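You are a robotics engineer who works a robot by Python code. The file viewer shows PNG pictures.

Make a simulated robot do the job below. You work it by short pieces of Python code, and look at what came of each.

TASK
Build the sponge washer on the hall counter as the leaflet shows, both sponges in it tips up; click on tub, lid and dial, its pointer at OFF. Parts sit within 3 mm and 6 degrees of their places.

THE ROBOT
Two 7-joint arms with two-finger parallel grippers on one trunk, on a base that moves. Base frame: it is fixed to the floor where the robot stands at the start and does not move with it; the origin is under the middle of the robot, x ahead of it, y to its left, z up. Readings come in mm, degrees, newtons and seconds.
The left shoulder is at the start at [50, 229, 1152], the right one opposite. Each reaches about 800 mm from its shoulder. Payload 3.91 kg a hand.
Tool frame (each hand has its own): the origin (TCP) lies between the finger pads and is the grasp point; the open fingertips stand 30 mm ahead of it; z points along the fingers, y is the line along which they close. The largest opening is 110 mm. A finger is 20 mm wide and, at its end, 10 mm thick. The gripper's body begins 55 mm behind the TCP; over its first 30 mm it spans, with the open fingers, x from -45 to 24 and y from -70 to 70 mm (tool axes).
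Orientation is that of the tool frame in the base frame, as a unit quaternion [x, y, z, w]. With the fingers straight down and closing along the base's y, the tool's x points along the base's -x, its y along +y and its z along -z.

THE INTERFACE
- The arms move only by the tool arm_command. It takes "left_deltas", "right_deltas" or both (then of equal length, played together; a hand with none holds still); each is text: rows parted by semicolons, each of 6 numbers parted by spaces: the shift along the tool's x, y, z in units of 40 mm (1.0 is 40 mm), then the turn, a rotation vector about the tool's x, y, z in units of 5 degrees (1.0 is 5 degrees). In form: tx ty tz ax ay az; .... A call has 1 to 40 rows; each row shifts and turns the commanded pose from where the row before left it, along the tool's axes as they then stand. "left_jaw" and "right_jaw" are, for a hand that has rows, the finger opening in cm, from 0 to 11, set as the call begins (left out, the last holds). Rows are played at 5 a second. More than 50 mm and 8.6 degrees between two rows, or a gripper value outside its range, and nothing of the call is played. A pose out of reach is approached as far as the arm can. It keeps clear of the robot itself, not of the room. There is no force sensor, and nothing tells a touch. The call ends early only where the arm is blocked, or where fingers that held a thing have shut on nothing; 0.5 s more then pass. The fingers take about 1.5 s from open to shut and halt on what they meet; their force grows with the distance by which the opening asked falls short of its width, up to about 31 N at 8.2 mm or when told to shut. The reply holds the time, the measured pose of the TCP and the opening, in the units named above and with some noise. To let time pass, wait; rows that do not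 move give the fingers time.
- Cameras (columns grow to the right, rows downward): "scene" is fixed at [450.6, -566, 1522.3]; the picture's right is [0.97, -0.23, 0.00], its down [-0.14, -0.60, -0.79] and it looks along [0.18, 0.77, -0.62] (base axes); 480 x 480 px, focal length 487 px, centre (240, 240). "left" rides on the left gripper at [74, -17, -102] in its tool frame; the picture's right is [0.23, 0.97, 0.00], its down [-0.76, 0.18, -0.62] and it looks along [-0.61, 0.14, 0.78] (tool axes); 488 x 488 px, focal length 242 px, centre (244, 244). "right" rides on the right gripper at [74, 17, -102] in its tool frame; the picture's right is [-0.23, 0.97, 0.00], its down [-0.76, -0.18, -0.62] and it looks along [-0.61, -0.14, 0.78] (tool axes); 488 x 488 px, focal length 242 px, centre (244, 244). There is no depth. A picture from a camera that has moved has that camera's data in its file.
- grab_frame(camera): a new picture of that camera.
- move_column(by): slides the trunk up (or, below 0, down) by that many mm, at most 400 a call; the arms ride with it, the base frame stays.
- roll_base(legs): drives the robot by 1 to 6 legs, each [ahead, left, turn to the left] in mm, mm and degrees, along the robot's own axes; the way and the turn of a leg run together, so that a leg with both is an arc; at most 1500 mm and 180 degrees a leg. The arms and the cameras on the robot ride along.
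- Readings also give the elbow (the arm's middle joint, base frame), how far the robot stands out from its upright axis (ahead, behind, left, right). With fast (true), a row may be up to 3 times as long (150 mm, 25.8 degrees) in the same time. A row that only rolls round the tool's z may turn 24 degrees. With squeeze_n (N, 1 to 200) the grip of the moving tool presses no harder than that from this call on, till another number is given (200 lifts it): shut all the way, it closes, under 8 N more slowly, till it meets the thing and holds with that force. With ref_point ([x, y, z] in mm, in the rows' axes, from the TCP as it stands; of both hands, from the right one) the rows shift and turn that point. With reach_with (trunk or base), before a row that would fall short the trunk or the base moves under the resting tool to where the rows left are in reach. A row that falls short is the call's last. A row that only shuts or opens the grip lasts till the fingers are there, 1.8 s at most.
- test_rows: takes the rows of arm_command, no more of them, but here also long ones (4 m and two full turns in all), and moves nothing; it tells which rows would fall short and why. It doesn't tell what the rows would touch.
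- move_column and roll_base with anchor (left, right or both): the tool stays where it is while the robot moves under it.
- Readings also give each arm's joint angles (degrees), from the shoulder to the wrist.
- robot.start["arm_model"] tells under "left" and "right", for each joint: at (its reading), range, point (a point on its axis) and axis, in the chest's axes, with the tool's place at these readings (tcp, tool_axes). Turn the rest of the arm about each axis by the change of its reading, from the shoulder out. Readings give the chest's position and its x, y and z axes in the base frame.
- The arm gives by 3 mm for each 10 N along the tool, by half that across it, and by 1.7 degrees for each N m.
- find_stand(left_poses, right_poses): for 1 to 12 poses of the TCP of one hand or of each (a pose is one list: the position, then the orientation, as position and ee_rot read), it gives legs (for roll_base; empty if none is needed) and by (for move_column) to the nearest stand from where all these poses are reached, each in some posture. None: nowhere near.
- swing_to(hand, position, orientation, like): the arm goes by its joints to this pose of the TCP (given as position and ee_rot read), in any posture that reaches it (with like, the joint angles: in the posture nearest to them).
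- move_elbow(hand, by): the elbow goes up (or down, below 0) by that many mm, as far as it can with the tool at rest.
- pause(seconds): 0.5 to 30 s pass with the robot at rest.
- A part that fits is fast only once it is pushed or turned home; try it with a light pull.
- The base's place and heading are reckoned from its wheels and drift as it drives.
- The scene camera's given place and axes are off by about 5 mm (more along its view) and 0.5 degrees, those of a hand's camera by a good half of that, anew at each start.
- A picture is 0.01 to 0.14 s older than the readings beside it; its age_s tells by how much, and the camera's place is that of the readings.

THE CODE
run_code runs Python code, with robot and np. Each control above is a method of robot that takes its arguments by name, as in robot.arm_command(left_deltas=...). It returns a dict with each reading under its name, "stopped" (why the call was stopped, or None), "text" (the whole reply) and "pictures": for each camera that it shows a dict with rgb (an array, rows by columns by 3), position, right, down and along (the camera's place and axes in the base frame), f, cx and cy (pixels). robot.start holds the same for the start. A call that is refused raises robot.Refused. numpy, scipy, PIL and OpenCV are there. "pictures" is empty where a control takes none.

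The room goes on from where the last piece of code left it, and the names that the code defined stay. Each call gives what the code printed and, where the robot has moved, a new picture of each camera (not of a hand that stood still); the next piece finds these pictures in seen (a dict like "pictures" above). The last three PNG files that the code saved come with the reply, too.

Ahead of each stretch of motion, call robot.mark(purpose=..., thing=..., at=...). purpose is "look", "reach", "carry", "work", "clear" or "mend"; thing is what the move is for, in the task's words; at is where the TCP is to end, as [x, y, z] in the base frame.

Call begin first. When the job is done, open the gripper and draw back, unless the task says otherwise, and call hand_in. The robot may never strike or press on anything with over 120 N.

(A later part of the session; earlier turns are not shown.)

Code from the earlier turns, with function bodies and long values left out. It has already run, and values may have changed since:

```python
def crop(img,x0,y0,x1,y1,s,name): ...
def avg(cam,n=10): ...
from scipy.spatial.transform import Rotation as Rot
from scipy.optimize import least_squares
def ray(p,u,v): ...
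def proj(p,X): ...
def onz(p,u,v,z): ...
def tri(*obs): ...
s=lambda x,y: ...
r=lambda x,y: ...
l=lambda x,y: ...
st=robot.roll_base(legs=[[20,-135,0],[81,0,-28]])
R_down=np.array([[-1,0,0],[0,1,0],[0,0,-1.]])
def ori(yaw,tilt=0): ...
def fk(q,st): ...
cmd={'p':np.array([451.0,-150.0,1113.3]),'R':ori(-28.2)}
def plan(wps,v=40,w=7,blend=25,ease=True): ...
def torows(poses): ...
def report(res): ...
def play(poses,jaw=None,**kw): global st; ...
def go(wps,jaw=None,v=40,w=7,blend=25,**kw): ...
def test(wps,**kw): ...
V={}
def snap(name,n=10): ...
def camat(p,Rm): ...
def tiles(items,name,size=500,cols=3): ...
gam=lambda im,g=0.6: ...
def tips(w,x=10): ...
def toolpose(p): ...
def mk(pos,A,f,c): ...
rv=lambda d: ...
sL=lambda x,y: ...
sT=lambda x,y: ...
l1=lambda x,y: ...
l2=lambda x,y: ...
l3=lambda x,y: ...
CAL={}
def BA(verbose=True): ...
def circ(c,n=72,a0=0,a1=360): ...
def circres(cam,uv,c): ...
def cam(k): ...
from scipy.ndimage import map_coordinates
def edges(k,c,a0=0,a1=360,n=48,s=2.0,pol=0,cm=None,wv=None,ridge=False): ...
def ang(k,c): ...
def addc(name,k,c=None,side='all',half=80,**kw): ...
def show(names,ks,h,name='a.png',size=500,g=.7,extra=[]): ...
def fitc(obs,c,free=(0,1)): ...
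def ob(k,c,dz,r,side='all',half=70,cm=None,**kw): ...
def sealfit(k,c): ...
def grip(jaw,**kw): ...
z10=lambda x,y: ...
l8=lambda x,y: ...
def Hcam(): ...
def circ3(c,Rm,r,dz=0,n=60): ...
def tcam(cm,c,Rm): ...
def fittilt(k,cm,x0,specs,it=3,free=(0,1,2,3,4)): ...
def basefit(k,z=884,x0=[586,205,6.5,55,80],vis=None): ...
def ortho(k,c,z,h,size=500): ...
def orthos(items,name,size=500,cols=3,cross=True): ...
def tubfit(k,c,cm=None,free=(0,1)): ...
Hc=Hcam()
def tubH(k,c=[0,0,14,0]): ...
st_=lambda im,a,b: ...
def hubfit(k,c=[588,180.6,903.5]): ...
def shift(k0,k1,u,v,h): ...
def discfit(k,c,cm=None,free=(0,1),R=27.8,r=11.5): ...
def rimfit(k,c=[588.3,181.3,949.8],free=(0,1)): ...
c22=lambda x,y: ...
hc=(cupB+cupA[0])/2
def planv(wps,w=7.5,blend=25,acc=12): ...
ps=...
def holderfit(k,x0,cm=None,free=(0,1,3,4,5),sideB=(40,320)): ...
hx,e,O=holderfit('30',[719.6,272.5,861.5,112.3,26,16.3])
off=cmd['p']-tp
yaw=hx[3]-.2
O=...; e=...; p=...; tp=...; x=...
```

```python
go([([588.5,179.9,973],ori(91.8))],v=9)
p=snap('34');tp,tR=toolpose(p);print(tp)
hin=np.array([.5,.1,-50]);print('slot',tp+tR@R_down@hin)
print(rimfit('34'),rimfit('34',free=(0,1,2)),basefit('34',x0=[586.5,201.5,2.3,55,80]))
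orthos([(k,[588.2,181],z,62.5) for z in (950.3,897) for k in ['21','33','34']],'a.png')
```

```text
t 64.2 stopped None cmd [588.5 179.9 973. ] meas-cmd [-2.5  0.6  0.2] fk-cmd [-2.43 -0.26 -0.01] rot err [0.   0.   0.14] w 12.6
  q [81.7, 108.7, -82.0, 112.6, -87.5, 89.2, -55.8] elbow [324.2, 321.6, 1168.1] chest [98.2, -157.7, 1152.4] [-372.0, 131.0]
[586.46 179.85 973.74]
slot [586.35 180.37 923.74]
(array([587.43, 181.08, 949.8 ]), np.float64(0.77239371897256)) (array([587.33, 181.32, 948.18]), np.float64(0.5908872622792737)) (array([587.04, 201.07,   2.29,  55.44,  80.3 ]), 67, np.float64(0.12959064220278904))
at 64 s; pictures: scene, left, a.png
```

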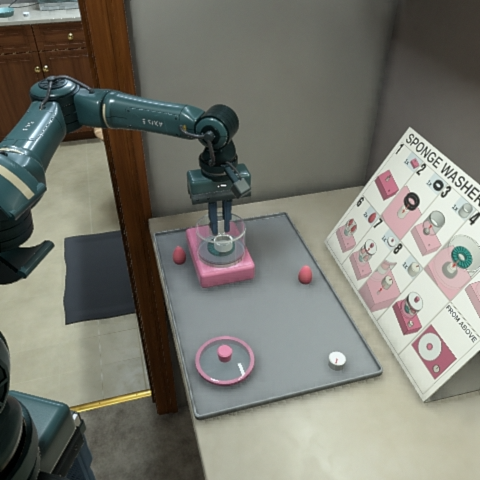

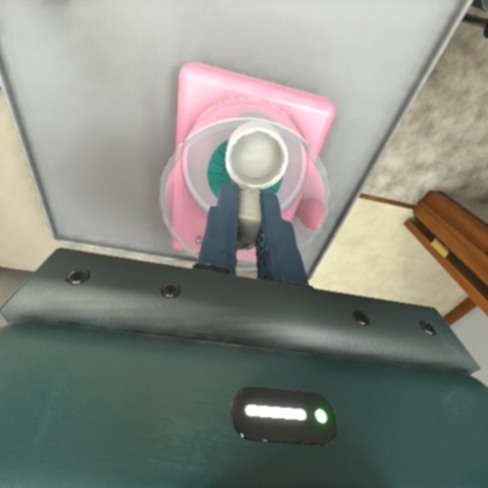

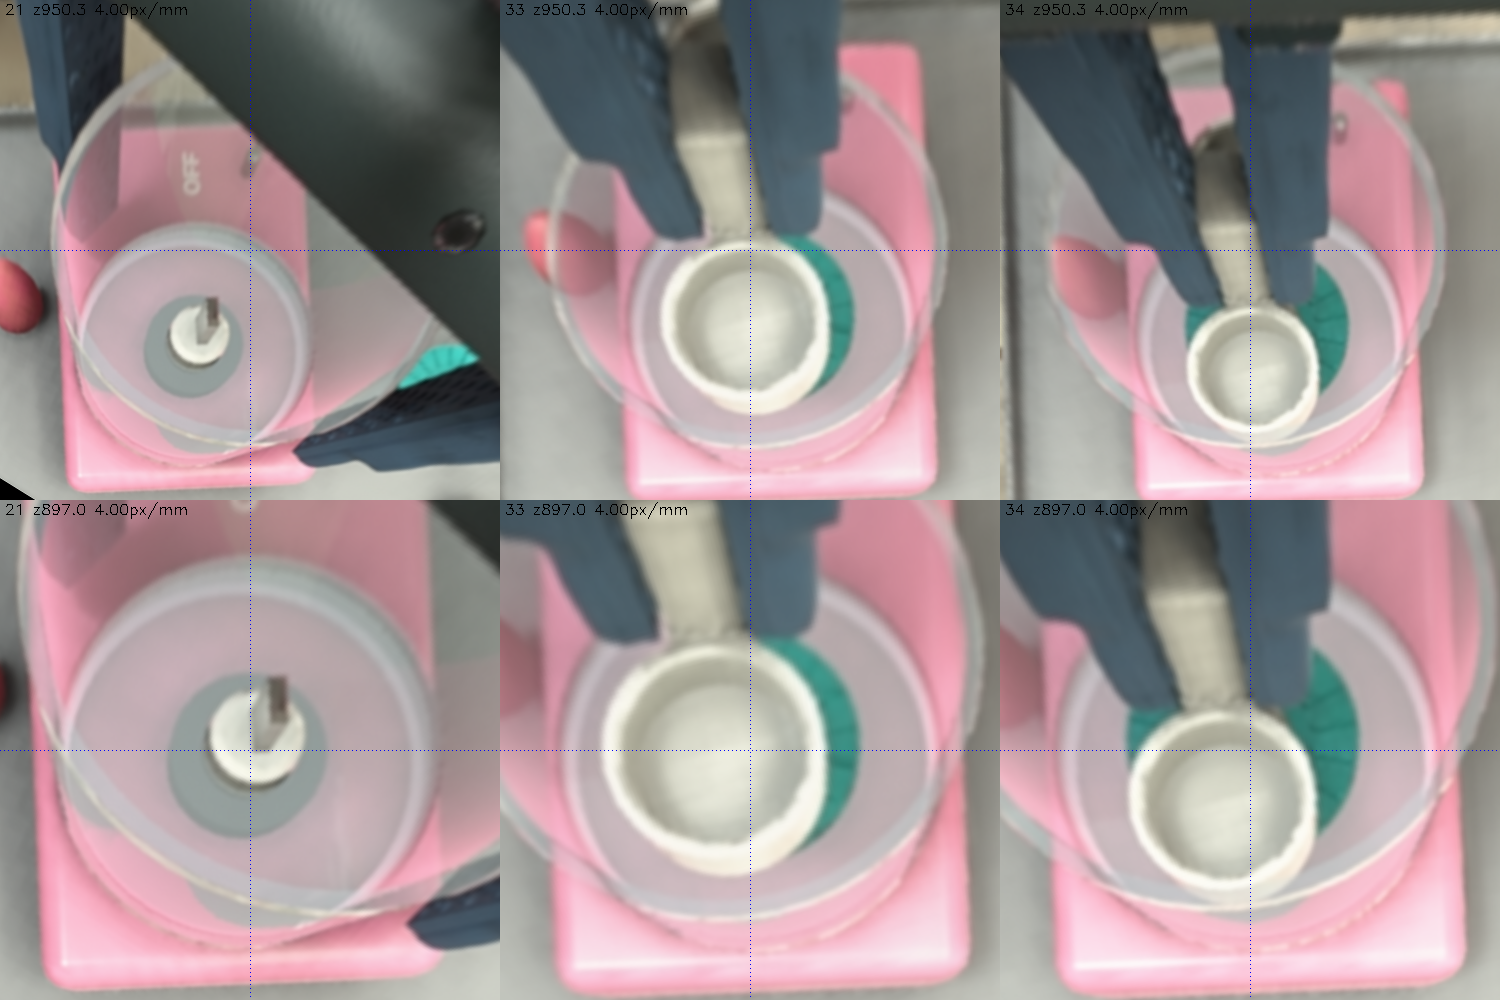

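```python
go([([588.9,180.5,971.5],ori(91.8)),([588.9,180.5,965],ori(91.8))],v=2.5,blend=.7)
p=snap('35');tp,tR=toolpose(p);print(tp)
print('slot',tp+tR@R_down@hin)
print(rimfit('35'),rimfit('35',free=(0,1,2)),basefit('35',x0=[586.5,201.5,2.3,55,80]))
print('cup in hand',shift('34','35',257,160,22),'post',shift('34','35',249,215,6))
```

```text
t 65.7 stopped None cmd [588.9 180.5 965. ] meas-cmd [-0.4 -0.1  0.7] fk-cmd [-0.65 -0.76  0.71] rot err [0.08 0.08 0.14] w 12.6
  q [81.1, 108.4, -82.9, 112.2, -87.9, 87.7, -55.9] elbow [322.3, 323.9, 1168.4] chest [98.3, -157.7, 1152.4] [-372.0, 131.0]
[588.55 180.26 966.26]
slot [588.38 180.8  916.26]
(array([587.94, 181.3 , 949.8 ]), np.float64(0.9642535407032693)) (array([587.96, 181.67, 947.92]), np.float64(0.8979957531816787)) (array([587.45, 201.55,   2.23,  55.28,  80.46]), 67, np.float64(0.13787775662662227))
cup in hand [ 0.01 -0.04] post [-0.34 -0.06]
at 66 s; pictures: scene, left
```

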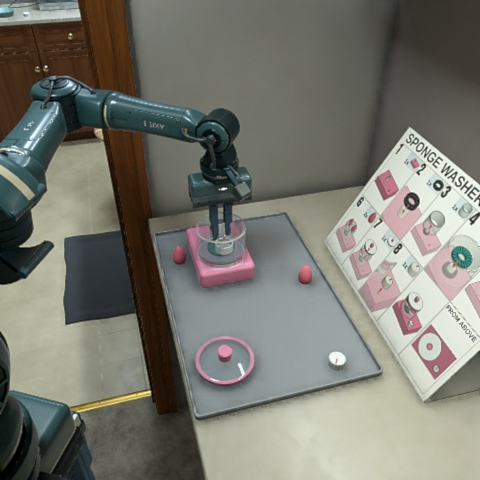

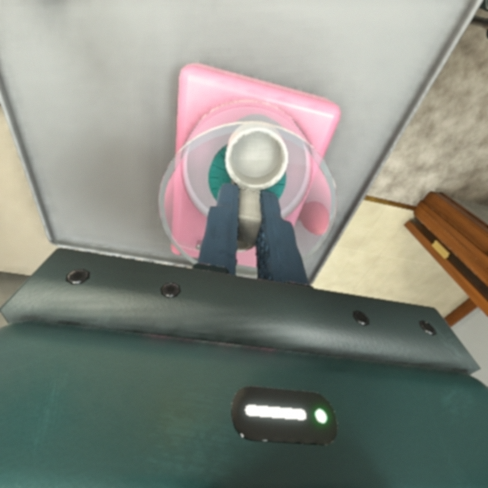

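```python
go([([588.9,180.5,952.5],ori(91.8))],v=4)
p=snap('36');tp,tR=toolpose(p);print(tp)
print('slot',tp+tR@R_down@hin)
print(rimfit('36'),basefit('36',x0=[586.5,201.5,2.3,55,80]))
print('cup in hand',shift('34','36',257,160,22),'post',shift('34','36',249,215,6))
tiles([(p['rgb'],246,175,90),(V['s36']['rgb'],221,235,35)],'a.png',750)
```

```text
t 66.9 stopped None cmd [588.9 180.5 952.5] meas-cmd [-0.5 -1.4  5. ] fk-cmd [-0.55 -1.03  4.82] rot err [ 0.   -0.16  0.14] w 12.6
  q [82.4, 108.3, -85.5, 112.3, -89.0, 86.4, -55.7] elbow [325.8, 322.5, 1161.6] chest [97.8, -157.9, 1152.5] [-372.0, 131.0]
[588.53 179.28 957.51]
slot [588.59 179.83 907.51]
(array([588.31, 180.87, 949.8 ]), np.float64(1.1220550496227792)) (array([587.94, 200.65,   2.22,  55.25,  80.38]), 67, np.float64(0.13335138782111855))
cup in hand [0.11 0.03] post [-0.09 -0.08]
at 67 s; pictures: scene, left, a.png
```

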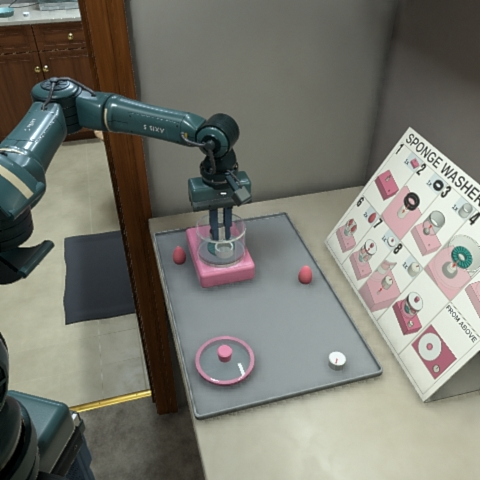

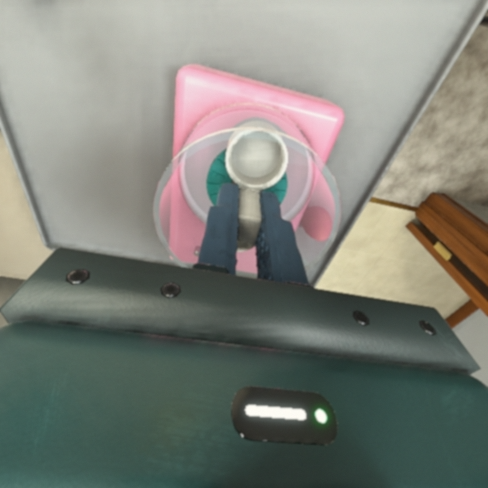

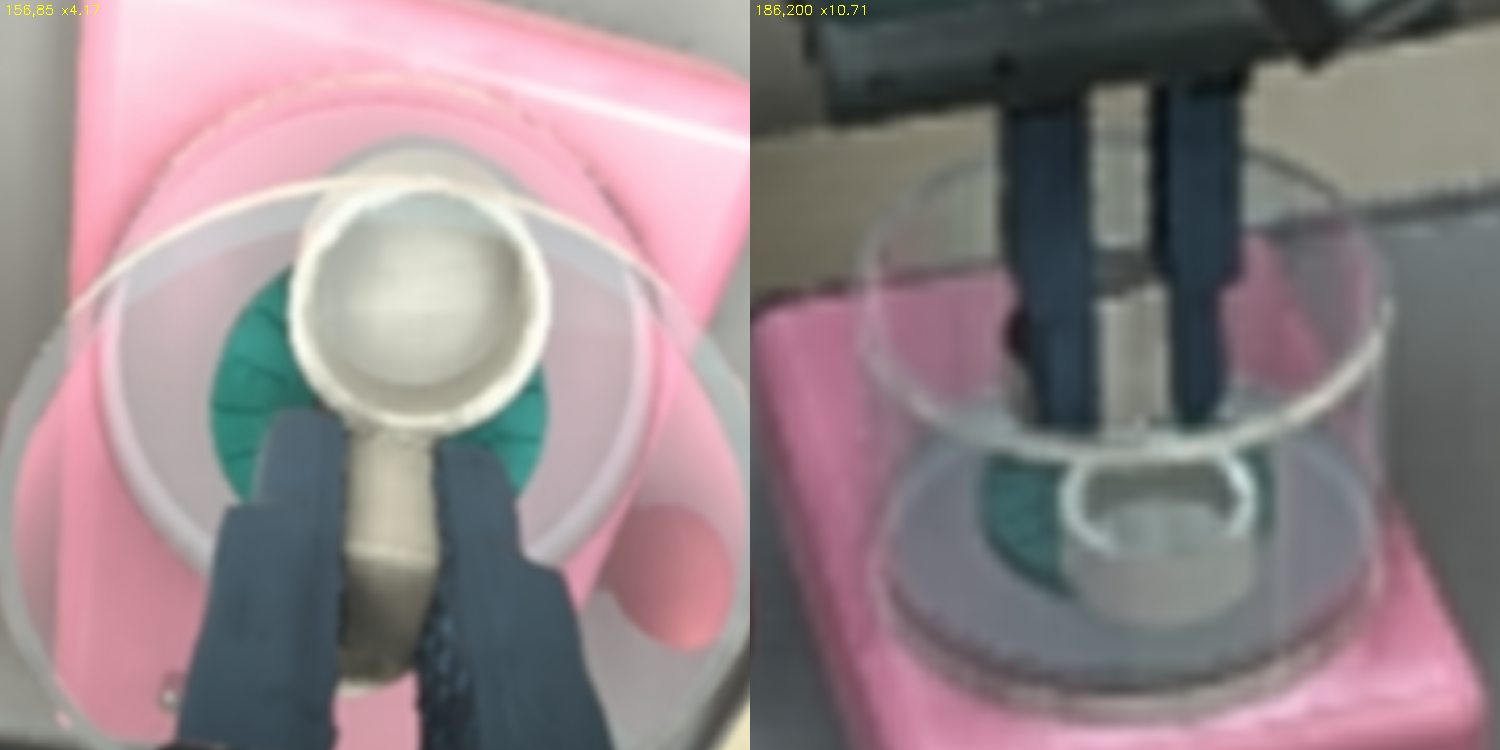

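```python
robot.mark(purpose='clear',thing='sponge holder',at=[588,180,1000])
go([([588.9,180.5,957.5],ori(91.8))],v=16,jaw=42)
p=snap('37');tp,tR=toolpose(p);print(tp)
hx2,e,O=holderfit('37',[588.3,180.5,923.5,92.3,25.56,16.57],free=(0,1,2,3),sideB=(90,270));print(hx2,e,holderfit('s37',hx2,free=(0,1,3))[:2])
print(rimfit('37'),basefit('37',x0=[586.5,201.5,2.3,55,80]))
def sil(k,c):
    cm=cam(k);img=np.asarray(V[k]['rgb'],float);u=proj(cm,c);ch=(img[...,0]-img[...,1])/(img.sum(-1)+20)
    rad=np.linalg.norm(proj(cm,np.array(c)+cm['right']*15)-u);out=[]
    for a in np.linspace(0,2*np.pi,48,endpoint=False):
        ds=np.arange(.5*rad,2.1*rad,.1);q=u+ds[:,None]*[np.cos(a),np.sin(a)];pr=map_coordinates(ch,[q[:,1]-.5,q[:,0]-.5],order=1,mode='nearest')
        j=np.argmax(pr<.04)
        if j>0 and pr[0]>.1:
            th=pr[max(j-45,0)]/2;j=np.argmax(pr<th);out.append(q[j])
    return np.array(out)
def eggres(cm,uv,x):
    # two half ellipsoids: widest at z=x2, radius x3, below x4, above x5
    d=np.array([ray(cm,*q)[1] for q in uv]);o=cm['position']-x[:3];t0=-(d@o)
    Pp=o+d[:,None]*(t0[:,None]+np.linspace(-25,25,201))[...,None]
    return (np.sqrt((Pp[...,0]**2+Pp[...,1]**2)/x[3]**2+(Pp[...,2]/np.where(Pp[...,2]>0,x[5],x[4]))**2).min(1)-1)*x[3]
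def eggfit(ks,x0,free=range(6)):
    x=np.array(x0,float);free=list(free);O=[(cam(k),sil(k,x[:3]+[0,0,3])) for k in ks]
    def f(y):
        z=x.copy();z[free]=y;return np.concatenate([eggres(cm,uv,z) for cm,uv in O])
    so=least_squares(f,x[free],loss='cauchy',f_scale=.4);x[free]=so.x;return x,np.median(np.abs(so.fun))
e1=eggfit(['S','8','9','16','25'],[502,218,861,14.5,15,26]);e2=eggfit(['s25','8','22','23'],[741,95,861,14.5,15,26]);print(e1,e2)
tiles([(p['rgb'],246,185,70,O),(V['s37']['rgb'],221,235,35),(V['s25']['rgb'],305,274,16),(V['S']['rgb'],179,255,16)],'a.png',600,2)
```

```text
t 67.7 stopped None cmd [588.9 180.5 957.5] meas-cmd [-1.6 -0.8  0.2] fk-cmd [-1.86 -0.85  1.38] rot err [ 0.   -0.16  0.14] w 42.3
  q [82.4, 108.6, -85.1, 112.6, -88.7, 86.8, -55.7] elbow [322.2, 319.7, 1165.2] chest [98.4, -157.6, 1152.2] [-372.0, 131.0]
[587.66 179.89 958.8 ]
[585.59 179.86 924.32  98.79  25.56  16.57] 0.24893384954599196 (array([587.91, 178.2 , 924.32,  91.54,  25.56,  16.57]), np.float64(0.22178111060820427))
(array([588.09, 181.18, 949.8 ]), np.float64(1.1847373081220072)) (array([587.73, 200.87,   2.23,  55.11,  80.17]), 75, np.float64(0.14058854001903143))
(array([504.66, 218.88, 853.37,  13.94,   9.48,  30.11]), np.float64(0.2468402638103993)) (array([743.65, 101.51, 856.08,  13.8 ,  14.71,  26.69]), np.float64(0.2677970806911775))
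at 68 s; pictures: scene, left, a.png
```

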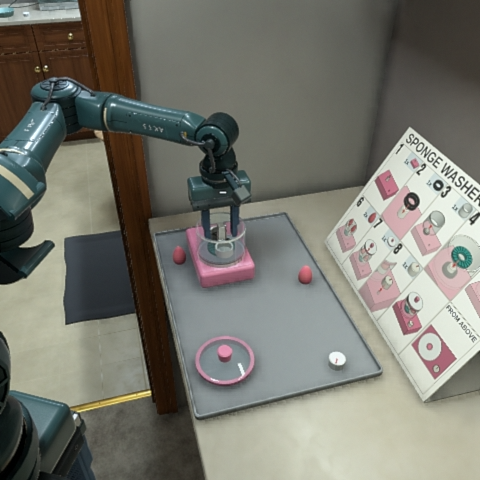

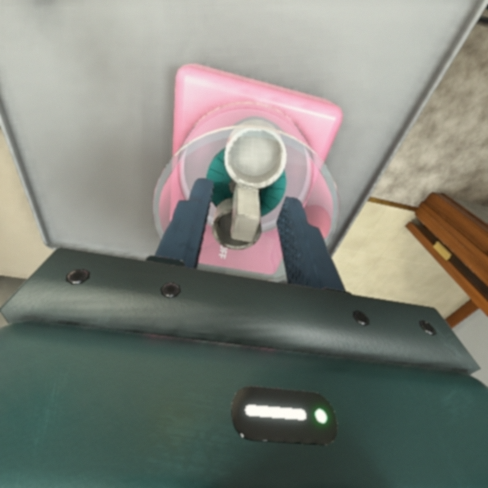

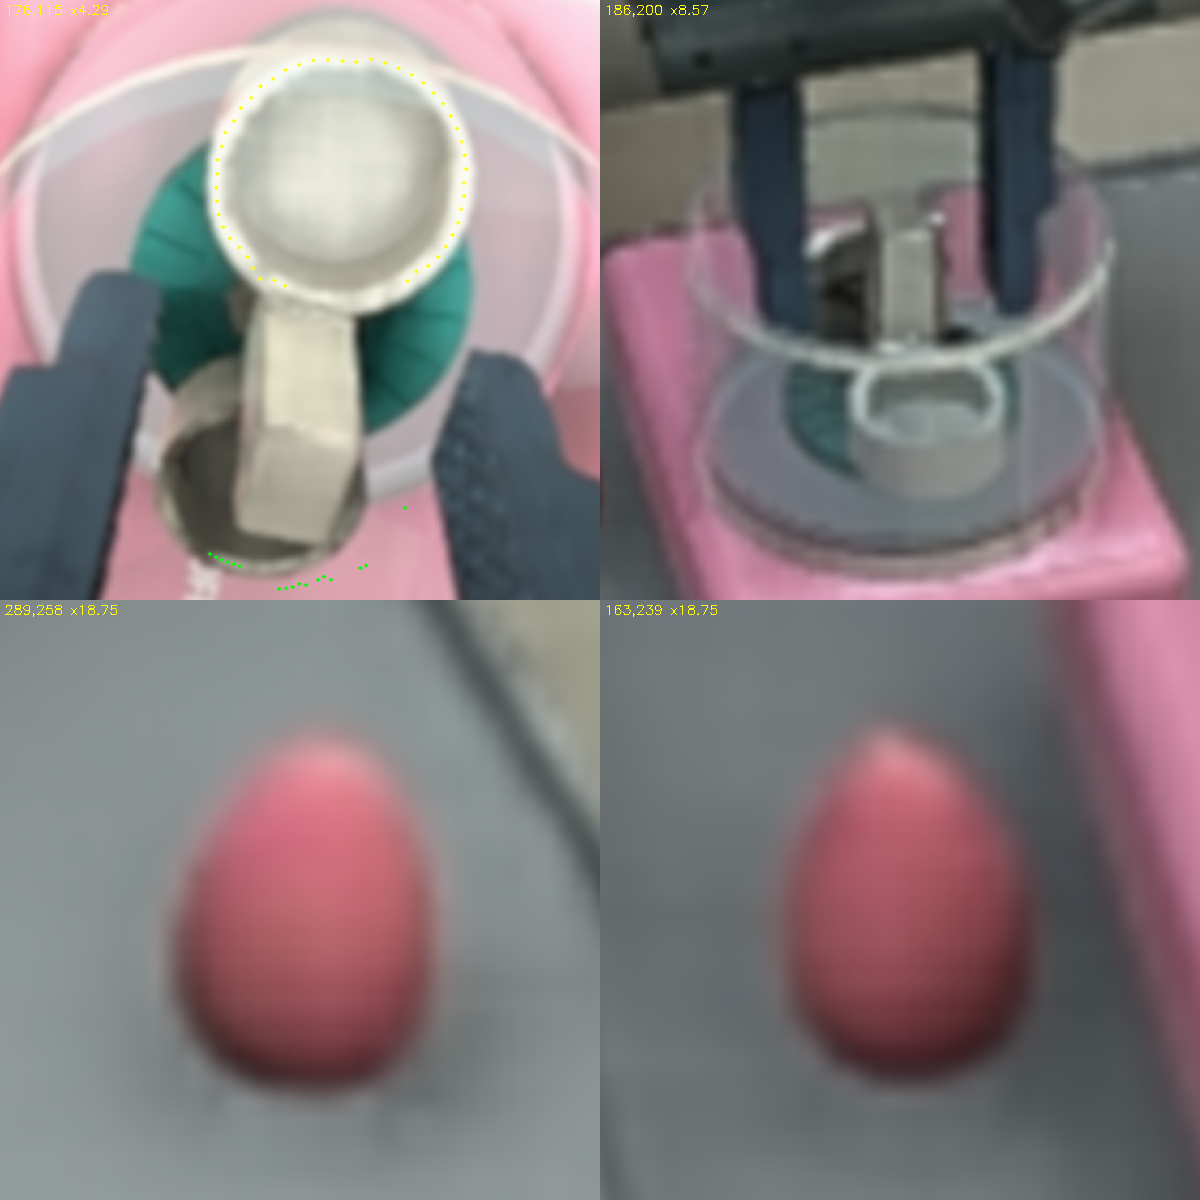

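```python
robot.mark(purpose='reach',thing='first sponge',at=[504.5,219,893])
ps=planv([([588.9,180.5,1012],ori(91.8),28),([506,219,1010],ori(153),36),([505.7,219.2,935],ori(157),28)],blend=22);print(len(ps),robot.test_rows(left_deltas=torows(ps))['text'])
play(ps)
p=snap('38');tp,tR=toolpose(p);print(tp)
print(eggfit(['38'],[504.5,219,855.5,14,10,28.5],(0,1)),eggfit(['S','9','16','38'],[504.5,219,855.5,14,10,28.5]))
orthos([('38',[588,181],923.8,55)],'a.png',770)
```

```text
15 every row is in reach
t 71.2 stopped None cmd [505.7 219.2 935. ] meas-cmd [-3.1 -1.2  3.7] fk-cmd [-4.46 -1.08  2.54] rot err [-0.18  0.27 -0.07] w 42.3
  q [85.9, 126.3, -93.9, 123.9, -91.8, 82.8, 2.8] elbow [225.5, 329.0, 1167.4] chest [97.1, -157.8, 1155.9] [-372.0, 131.0]
[502.62 218.39 938.94]
(array([505.96, 218.73, 855.5 ,  14.  ,  10.  ,  28.5 ]), np.float64(0.31530698603630325)) (array([504.71, 218.89, 852.86,  13.85,   8.64,  30.6 ]), np.float64(0.17695567374163035))
at 71 s; pictures: scene, left, a.png
```

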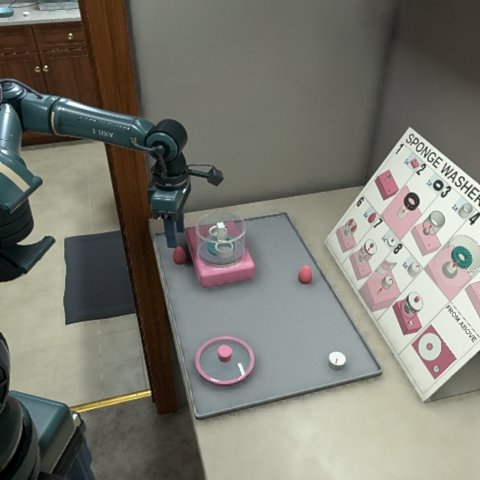

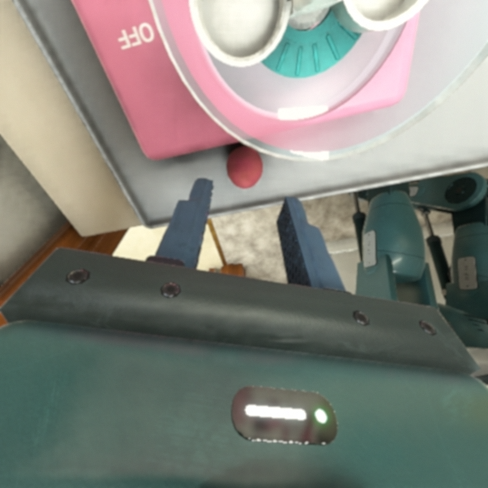

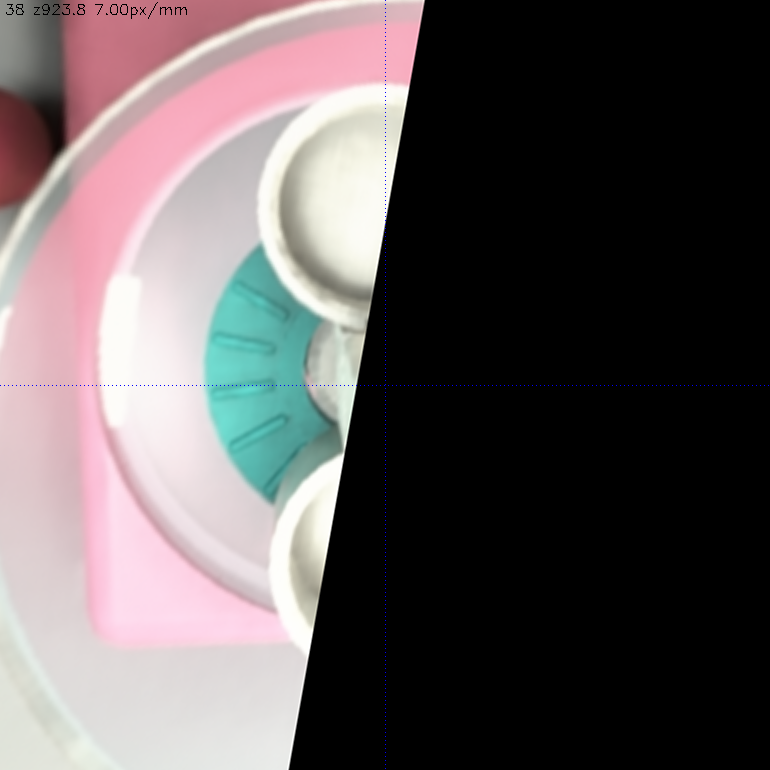

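```python
go([([507,219.3,891.5],ori(157))],v=13)
p=snap('39');tp,tR=toolpose(p);print(tp)
EG=[853,13.85,8.6,30.5]
print(eggfit(['39'],[504.8,219]+EG,(0,1)),eggfit(['S','9','16','38','39'],[504.8,219]+EG))
tiles([(gam(p['rgb']),246,195,60),(gam(V['s39']['rgb']),185,245,35)],'a.png',600,2)
```

```text
t 72.8 stopped None cmd [507.  219.3 891.5] meas-cmd [-0.7 -0.1  1.2] fk-cmd [-1.4  -0.02  1.02] rot err [-0.18  0.27 -0.07] w 42.3
  q [84.2, 123.5, -102.0, 121.4, -95.9, 74.2, 3.6] elbow [238.9, 332.0, 1167.8] chest [97.3, -157.9, 1155.9] [-377.0, 126.0]
[506.71 219.53 893.33]
(array([510.91, 214.47, 853.  ,  13.85,   8.6 ,  30.5 ]), np.float64(0.7166111295958879)) (array([504.72, 218.89, 852.83,  13.86,   8.56,  30.59]), np.float64(0.21849465586121597))
at 73 s; pictures: scene, left, a.png
```

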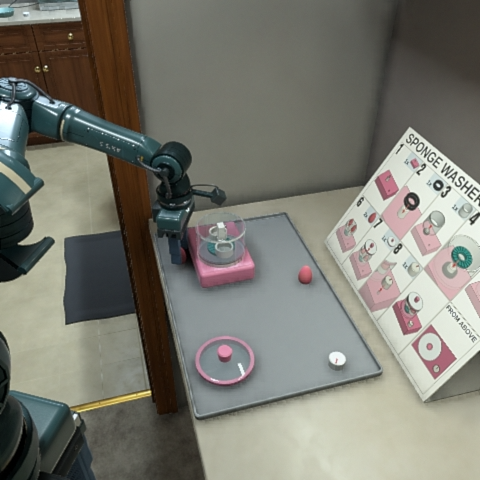

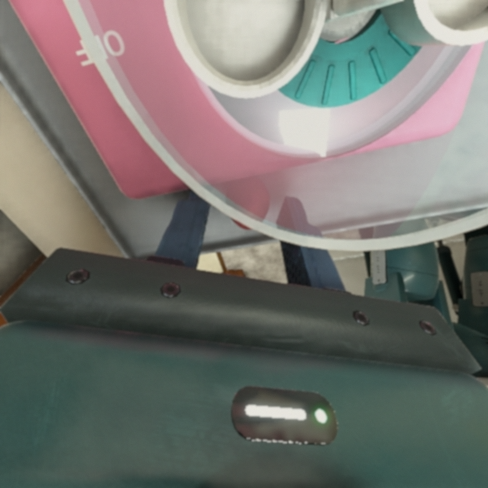

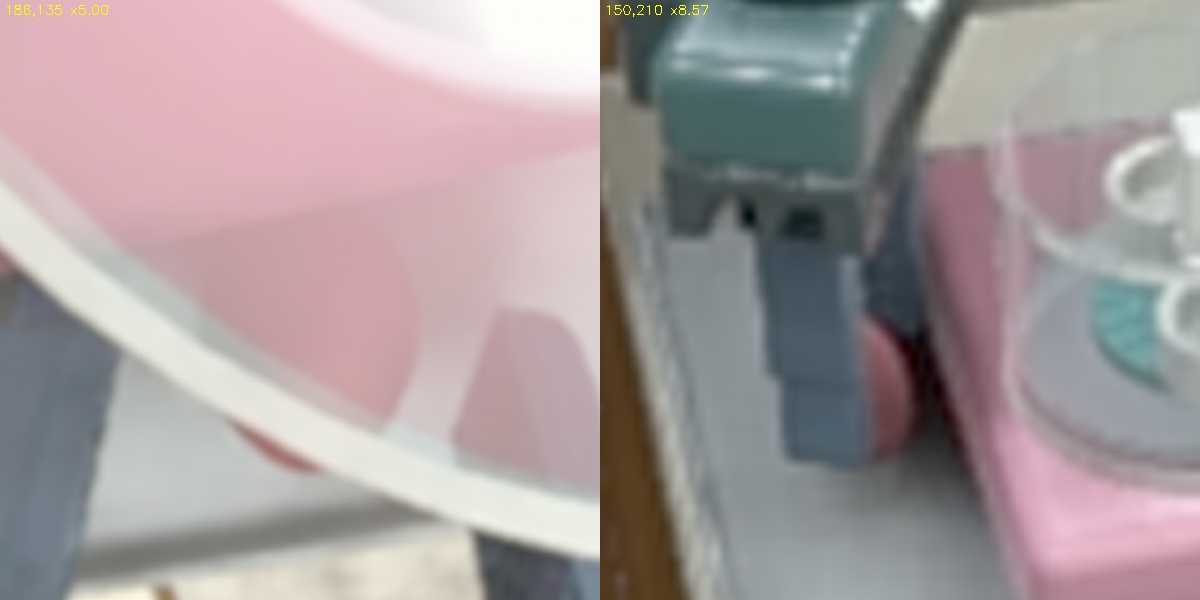

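```python
play([(np.array([506.2,218.8,891.5]),ori(157))]+[(np.array([506.2,218.8,891.5]),ori(157))]*5,0,squeeze_n=6)
p=snap('40');tp,tR=toolpose(p);print(tp);zpick=tp[2]
if 20<st['left_gripper_width']<29:
    robot.mark(purpose='carry',thing='first sponge',at=[587.3,206.3,957])
    play(planv([([505,219,1018],ori(157),28),([585,207,1020],ori(96),36),([588.5,206.3,998],ori(92),20)],blend=22))
    p=snap('41');tp,tR=toolpose(p);print(tp)
    CAL['cams']['41H']=Hc;V['41H']=p
    print(eggfit(['41H'],[0,0,853-zpick]+EG[1:],(0,1)),rimfit('41'))
    tiles([(gam(p['rgb']),246,175,80),(gam(V['s41']['rgb']),221,225,40)],'a.png',700,2)
```

```text
t 75.1 stopped None cmd [506.2 218.8 891.5] meas-cmd [ 0.3 -0.3  2. ] fk-cmd [-1.51  0.09  1.65] rot err [-0.14 -0.09  0.04] w 26.5
  q [85.4, 124.0, -102.8, 121.9, -96.6, 74.4, 3.7] elbow [240.0, 330.2, 1168.4] chest [97.5, -157.3, 1157.1] [-377.0, 126.0]
[505.83 218.71 893.94]
t 78.8 stopped None cmd [588.5 206.3 998. ] meas-cmd [-0.7  0.1  2.2] fk-cmd [-1.75 -0.65  1.53] rot err [-0.08 -0.24 -0.06] w 26.5
  q [85.9, 110.5, -81.1, 109.4, -87.1, 94.1, -60.9] elbow [310.6, 325.1, 1165.5] chest [97.6, -157.8, 1156.5] [-377.0, 126.0]
[ 587.66  206.63 1000.17]
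(array([  1.3 ,   0.4 , -40.94,  13.85,   8.6 ,  30.5 ]), np.float64(0.29423070275049823)) (array([587.92, 181.81, 949.8 ]), np.float64(1.134537899788303))
at 79 s; pictures: scene, left, a.png
```

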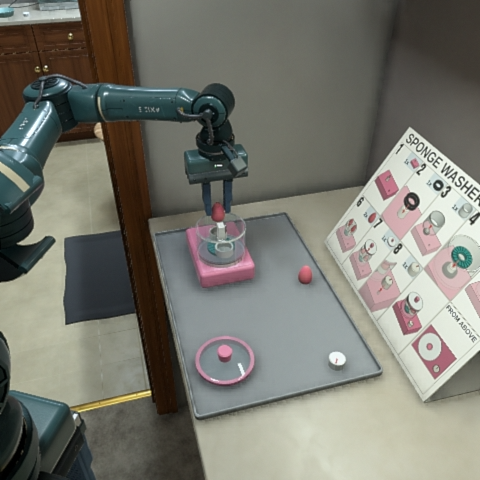

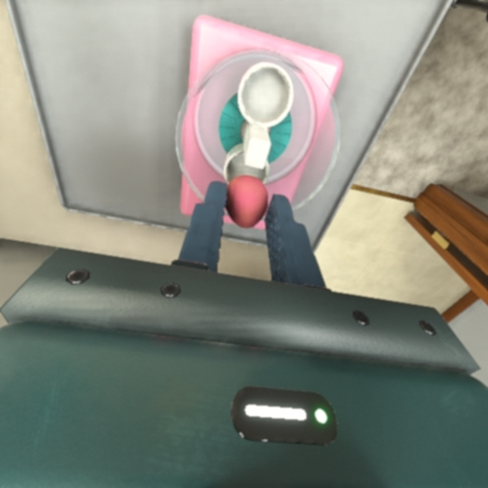

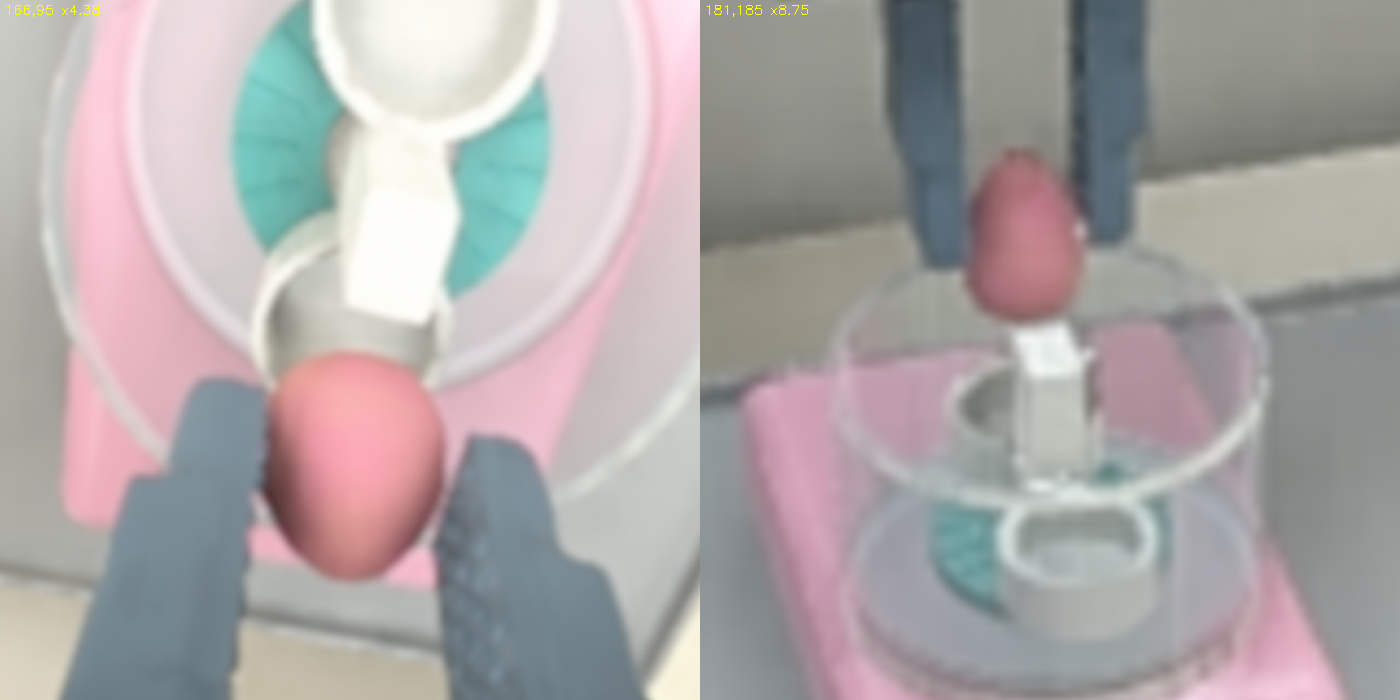

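```python
play(planv([([588.5,205.2,990],ori(92),12),([588.5,205.2,972],ori(92),12),([588.5,205.2,956],ori(92),5)],blend=4))
p=snap('42');tp,tR=toolpose(p);print(tp)
print('sponge in hand',shift('41','42',247,218,10),shift('41','42',247,180,10),rimfit('42'))
tiles([(gam(p['rgb']),246,175,80),(gam(V['s42']['rgb']),221,225,40)],'a.png',700,2)
```

```text
t 80.3 stopped None cmd [588.5 205.2 956. ] meas-cmd [-0.8  0.9  0.8] fk-cmd [-1.27  0.65  1.66] rot err [0.16 0.   0.11] w 26.5
  q [82.8, 110.5, -86.8, 109.5, -88.9, 85.7, -60.6] elbow [310.5, 325.6, 1167.2] chest [97.4, -157.8, 1156.6] [-377.0, 126.0]
[587.79 206.29 958.08]
sponge in hand [-0.74 -0.62] [3.44 1.1 ] (array([587.75, 181.34, 949.8 ]), np.float64(0.9854169046078969))
at 80 s; pictures: scene, left, a.png
```

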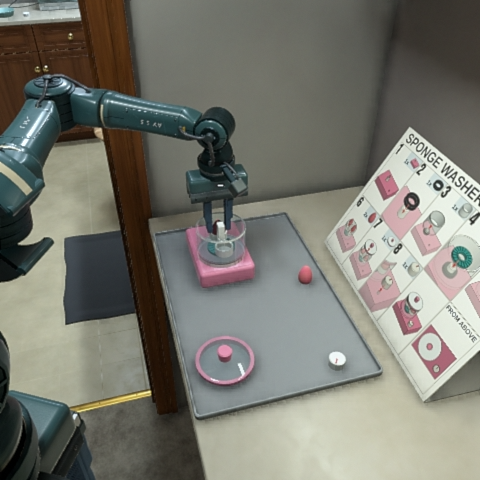

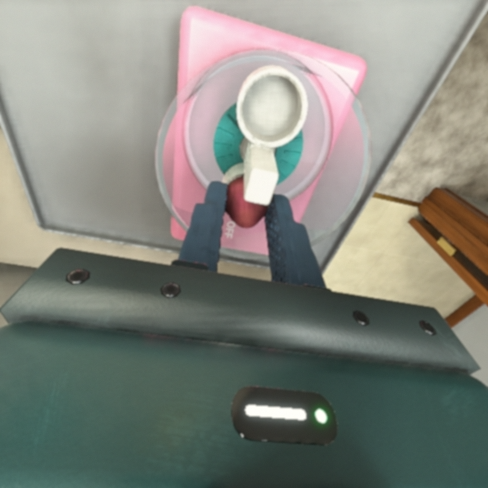

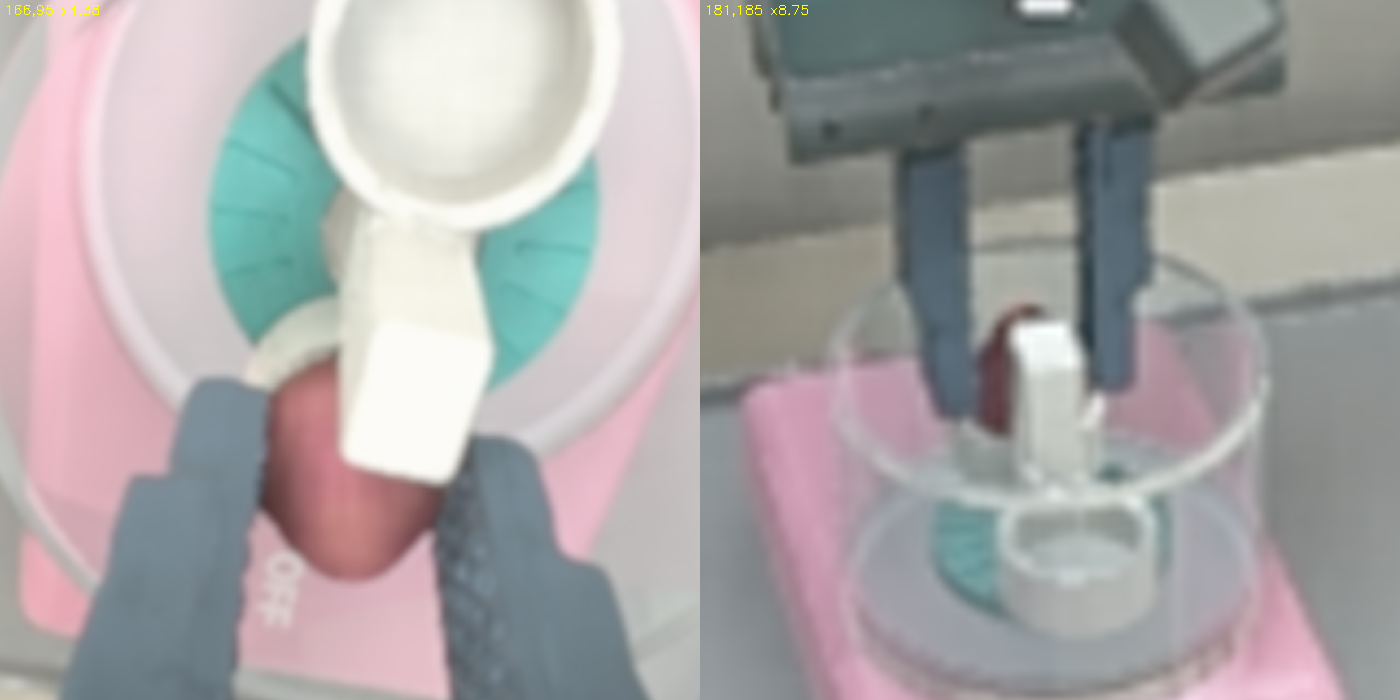

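```python
robot.mark(purpose='clear',thing='first sponge',at=[588,205,1005])
play([(np.array([588.5,205.0,955.3]),ori(92))]*2,33)
p=snap('43')
robot.mark(purpose='reach',thing='second sponge',at=[743.6,101.5,893])
play(planv([([588.5,205,985],ori(92),16),([590,204,1015],ori(92),30),([740,104,1005],ori(92),38),([745,101.8,933],ori(92),28)],blend=25))
p=snap('44');tp,tR=toolpose(p);print(tp)
print(eggfit(['44'],[743.6,101.5]+EG,(0,1)),eggfit(['s44','22','23','44'],[743.6,101.5]+EG))
tiles([(gam(V['43']['rgb']),246,175,80),(gam(V['s44']['rgb']),221,230,35)],'a.png',700,2)
```

```text
t 81.1 stopped None cmd [588.5 205.  955.3] meas-cmd [-1.3 -0.4 -1.6] fk-cmd [-1.8   0.36 -0.27] rot err [0.16 0.   0.11] w 33.5
  q [82.6, 110.5, -87.1, 109.7, -89.1, 85.3, -60.4] elbow [310.5, 325.6, 1167.2] chest [97.6, -157.8, 1156.5] [-377.0, 126.0]
t 83.9 stopped None cmd [745.  101.8 933. ] meas-cmd [-3.  -0.4  0.1] fk-cmd [-2.69 -1.28  0.61] rot err [0.16 0.   0.11] w 33.5
  q [76.6, 75.2, -78.8, 77.8, -93.1, 87.6, -57.3] elbow [472.3, 235.9, 1137.3] chest [97.6, -157.8, 1156.4] [-377.0, 126.0]
[742.7  100.96 934.09]
(array([743.29, 102.02, 853.  ,  13.85,   8.6 ,  30.5 ]), np.float64(0.16869590738317253)) (array([743.57, 101.66, 856.53,  13.9 ,  15.08,  25.65]), np.float64(0.17225605883896422))
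at 84 s; pictures: scene, left, a.png
```

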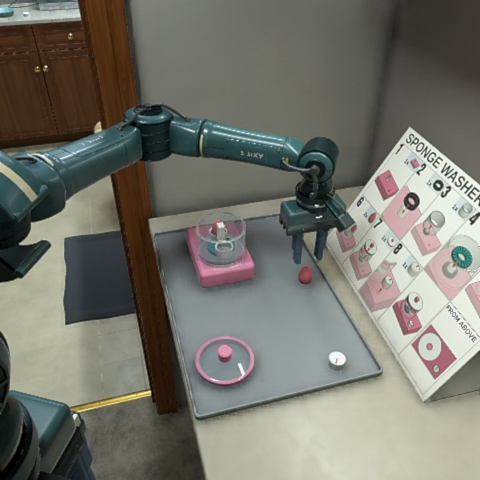

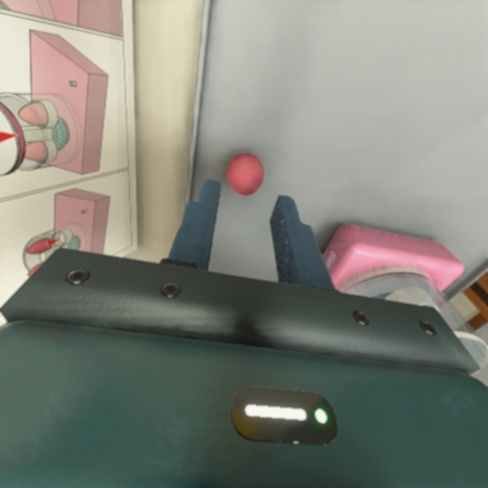

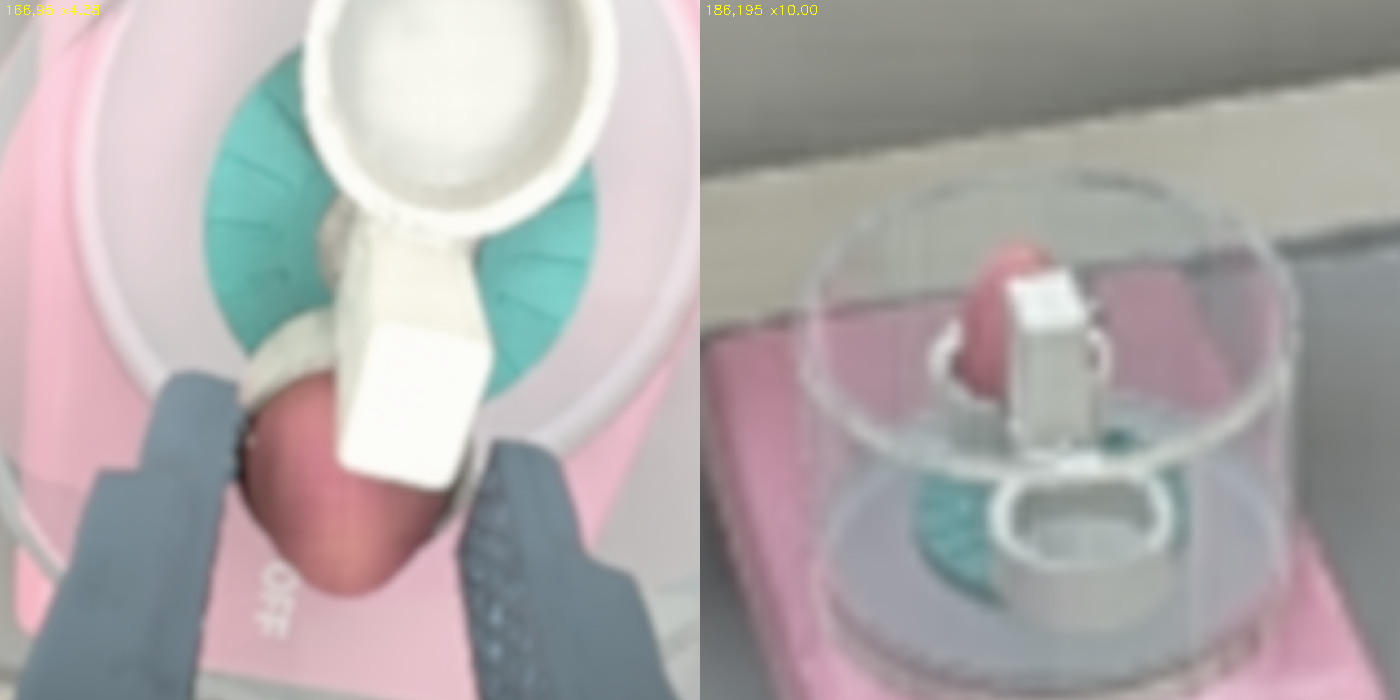

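```python
go([([745.1,102.2,892.5],ori(92))],v=13,jaw=42)
p=snap('45');tp,tR=toolpose(p);print(tp)
e=eggfit(['45'],[743.6,101.5]+EG,(0,1));print(e)
```

```text
t 85.3 stopped None cmd [745.1 102.2 892.5] meas-cmd [-1.6 -1.2  1.9] fk-cmd [-0.98 -1.44  1.3 ] rot err [0.16 0.   0.11] w 42.3
  q [75.6, 74.1, -84.6, 75.9, -91.9, 80.8, -58.0] elbow [475.1, 234.1, 1133.3] chest [97.6, -157.8, 1156.2] [-377.0, 126.0]
[744.15 100.99 894.44]
(array([742.86, 101.29, 853.  ,  13.85,   8.6 ,  30.5 ]), np.float64(0.11057033634249254))
at 85 s; pictures: scene, left
```

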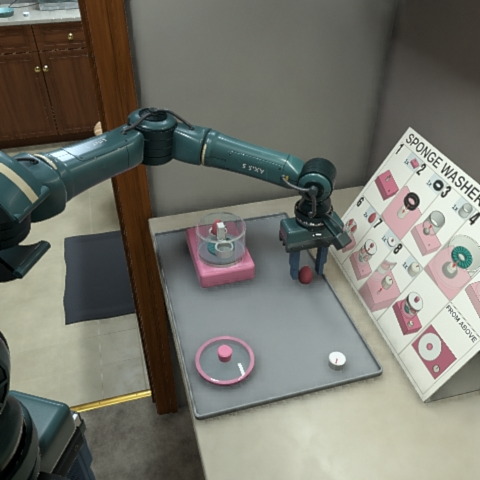

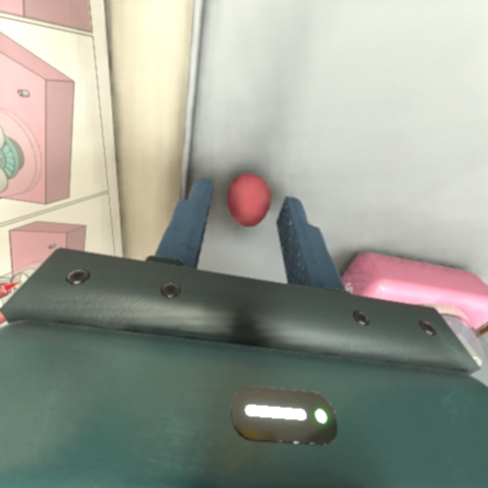

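```python
play([(np.array([744.4,102.3,891.8]),ori(92))]*6,0,squeeze_n=6)
p=snap('46');tp,tR=toolpose(p);print(tp);zpick=tp[2]
if 20<st['left_gripper_width']<29:
    robot.mark(purpose='carry',thing='second sponge',at=[589.2,155.2,957])
    play(planv([([738,104,1018],ori(92),32),([593,155,1022],ori(92),36),([590.2,154.8,998],ori(92),20)],blend=30))
    p=snap('47');tp,tR=toolpose(p);print(tp)
    CAL['cams']['47H']=Hc;V['47H']=p
    print(eggfit(['47H'],[0,0,853-zpick]+EG[1:],(0,1)),rimfit('47'))
    CAL['cams']['46H']=Hc;V['46H']=V['46'];print(eggfit(['46H'],[0,0,853-zpick]+EG[1:],(0,1)))
    for k in ['41','42','43']:
        c=[589.2,155.2,923.7]
        for i in range(3):c,e=fitc([ob(k,c,0,16.57,(-150,150),pol=1,ridge=True,s=2.5)],c)
        print(k,c,e)
    tiles([(gam(p['rgb']),246,185,80),(gam(V['s47']['rgb']),221,225,40)],'a.png',700,2)
```

```text
t 87.9 stopped None cmd [744.4 102.3 891.8] meas-cmd [ 0.2 -2.   0.5] fk-cmd [-0.4  -1.49  1.31] rot err [0.16 0.   0.11] w 26.4
  q [75.5, 74.1, -84.6, 75.9, -91.9, 80.7, -57.9] elbow [476.2, 231.8, 1132.6] chest [97.6, -157.8, 1156.2] [-377.0, 126.0]
[744.66 100.8  893.33]
t 90.7 stopped None cmd [590.2 154.8 998. ] meas-cmd [-1.2 -1.7 -0.6] fk-cmd [-2.24 -1.81 -0.21] rot err [ 0.16 -0.16  0.11] w 26.4
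  q [85.3, 105.4, -80.3, 114.4, -86.9, 94.2, -50.5] elbow [337.0, 322.4, 1164.0] chest [97.6, -157.8, 1156.2] [-377.0, 126.0]
[588.6  153.33 998.55]
(array([  1.02,  -0.23, -40.33,  13.85,   8.6 ,  30.5 ]), np.float64(0.17740872529709326)) (array([588.06, 181.22, 949.8 ]), np.float64(0.7201368087671717))
(array([  0.95,  -0.09, -40.33,  13.85,   8.6 ,  30.5 ]), np.float64(0.17006264180536435))
41 [589.13 155.03 923.7 ] 0.26817882772782825
42 [588.84 155.36 923.7 ] 0.48834230974737575
43 [589.1  154.56 923.7 ] 0.5789063342368536
at 91 s; pictures: scene, left, a.png
```

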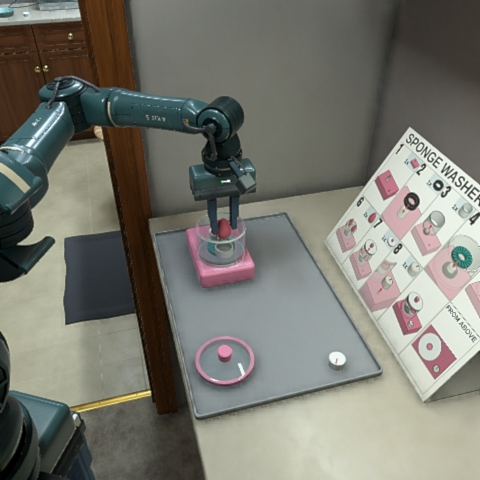

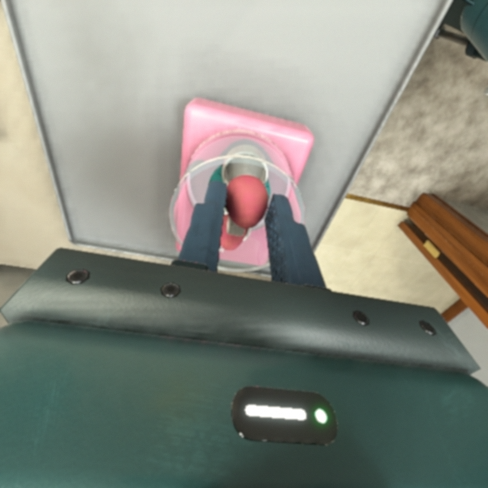

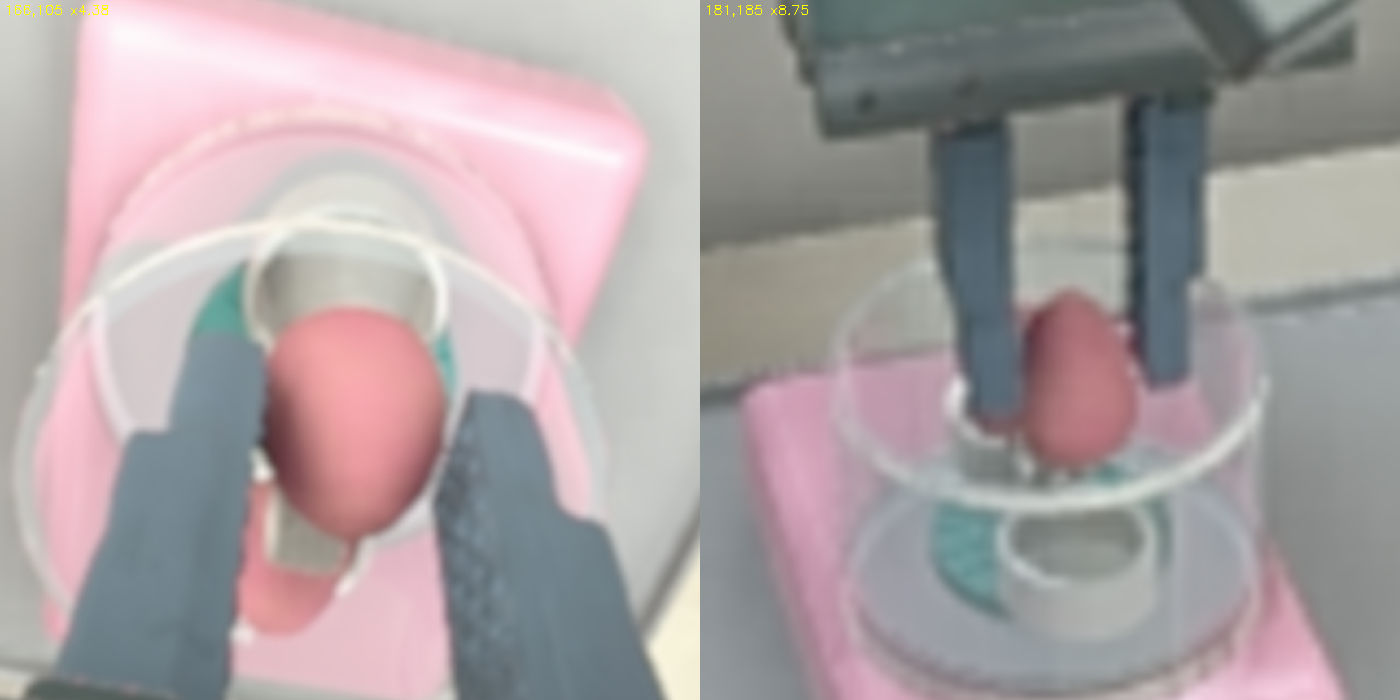

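```python
play(planv([([590.2,155.1,990],ori(92),12),([590.2,155.1,972],ori(92),12),([590.2,155.1,956.3],ori(92),5)],blend=4))
p=snap('48');tp,tR=toolpose(p);print(tp)
print(rimfit('48'))
tiles([(gam(p['rgb']),246,185,80),(gam(V['s48']['rgb']),221,225,40)],'a.png',700,2)
```

```text
t 92.2 stopped None cmd [590.2 155.1 956.3] meas-cmd [-1.8 -1.9  1. ] fk-cmd [-1.8 -1.6  1. ] rot err [ 0.08 -0.08  0.27] w 26.4
  q [81.7, 105.6, -85.2, 114.6, -89.5, 86.1, -50.7] elbow [336.5, 318.4, 1168.1] chest [97.6, -157.8, 1156.2] [-377.0, 126.0]
[588.77 153.68 958.44]
(array([587.64, 180.81, 949.8 ]), np.float64(0.7016381751960425))
at 92 s; pictures: scene, left, a.png
```

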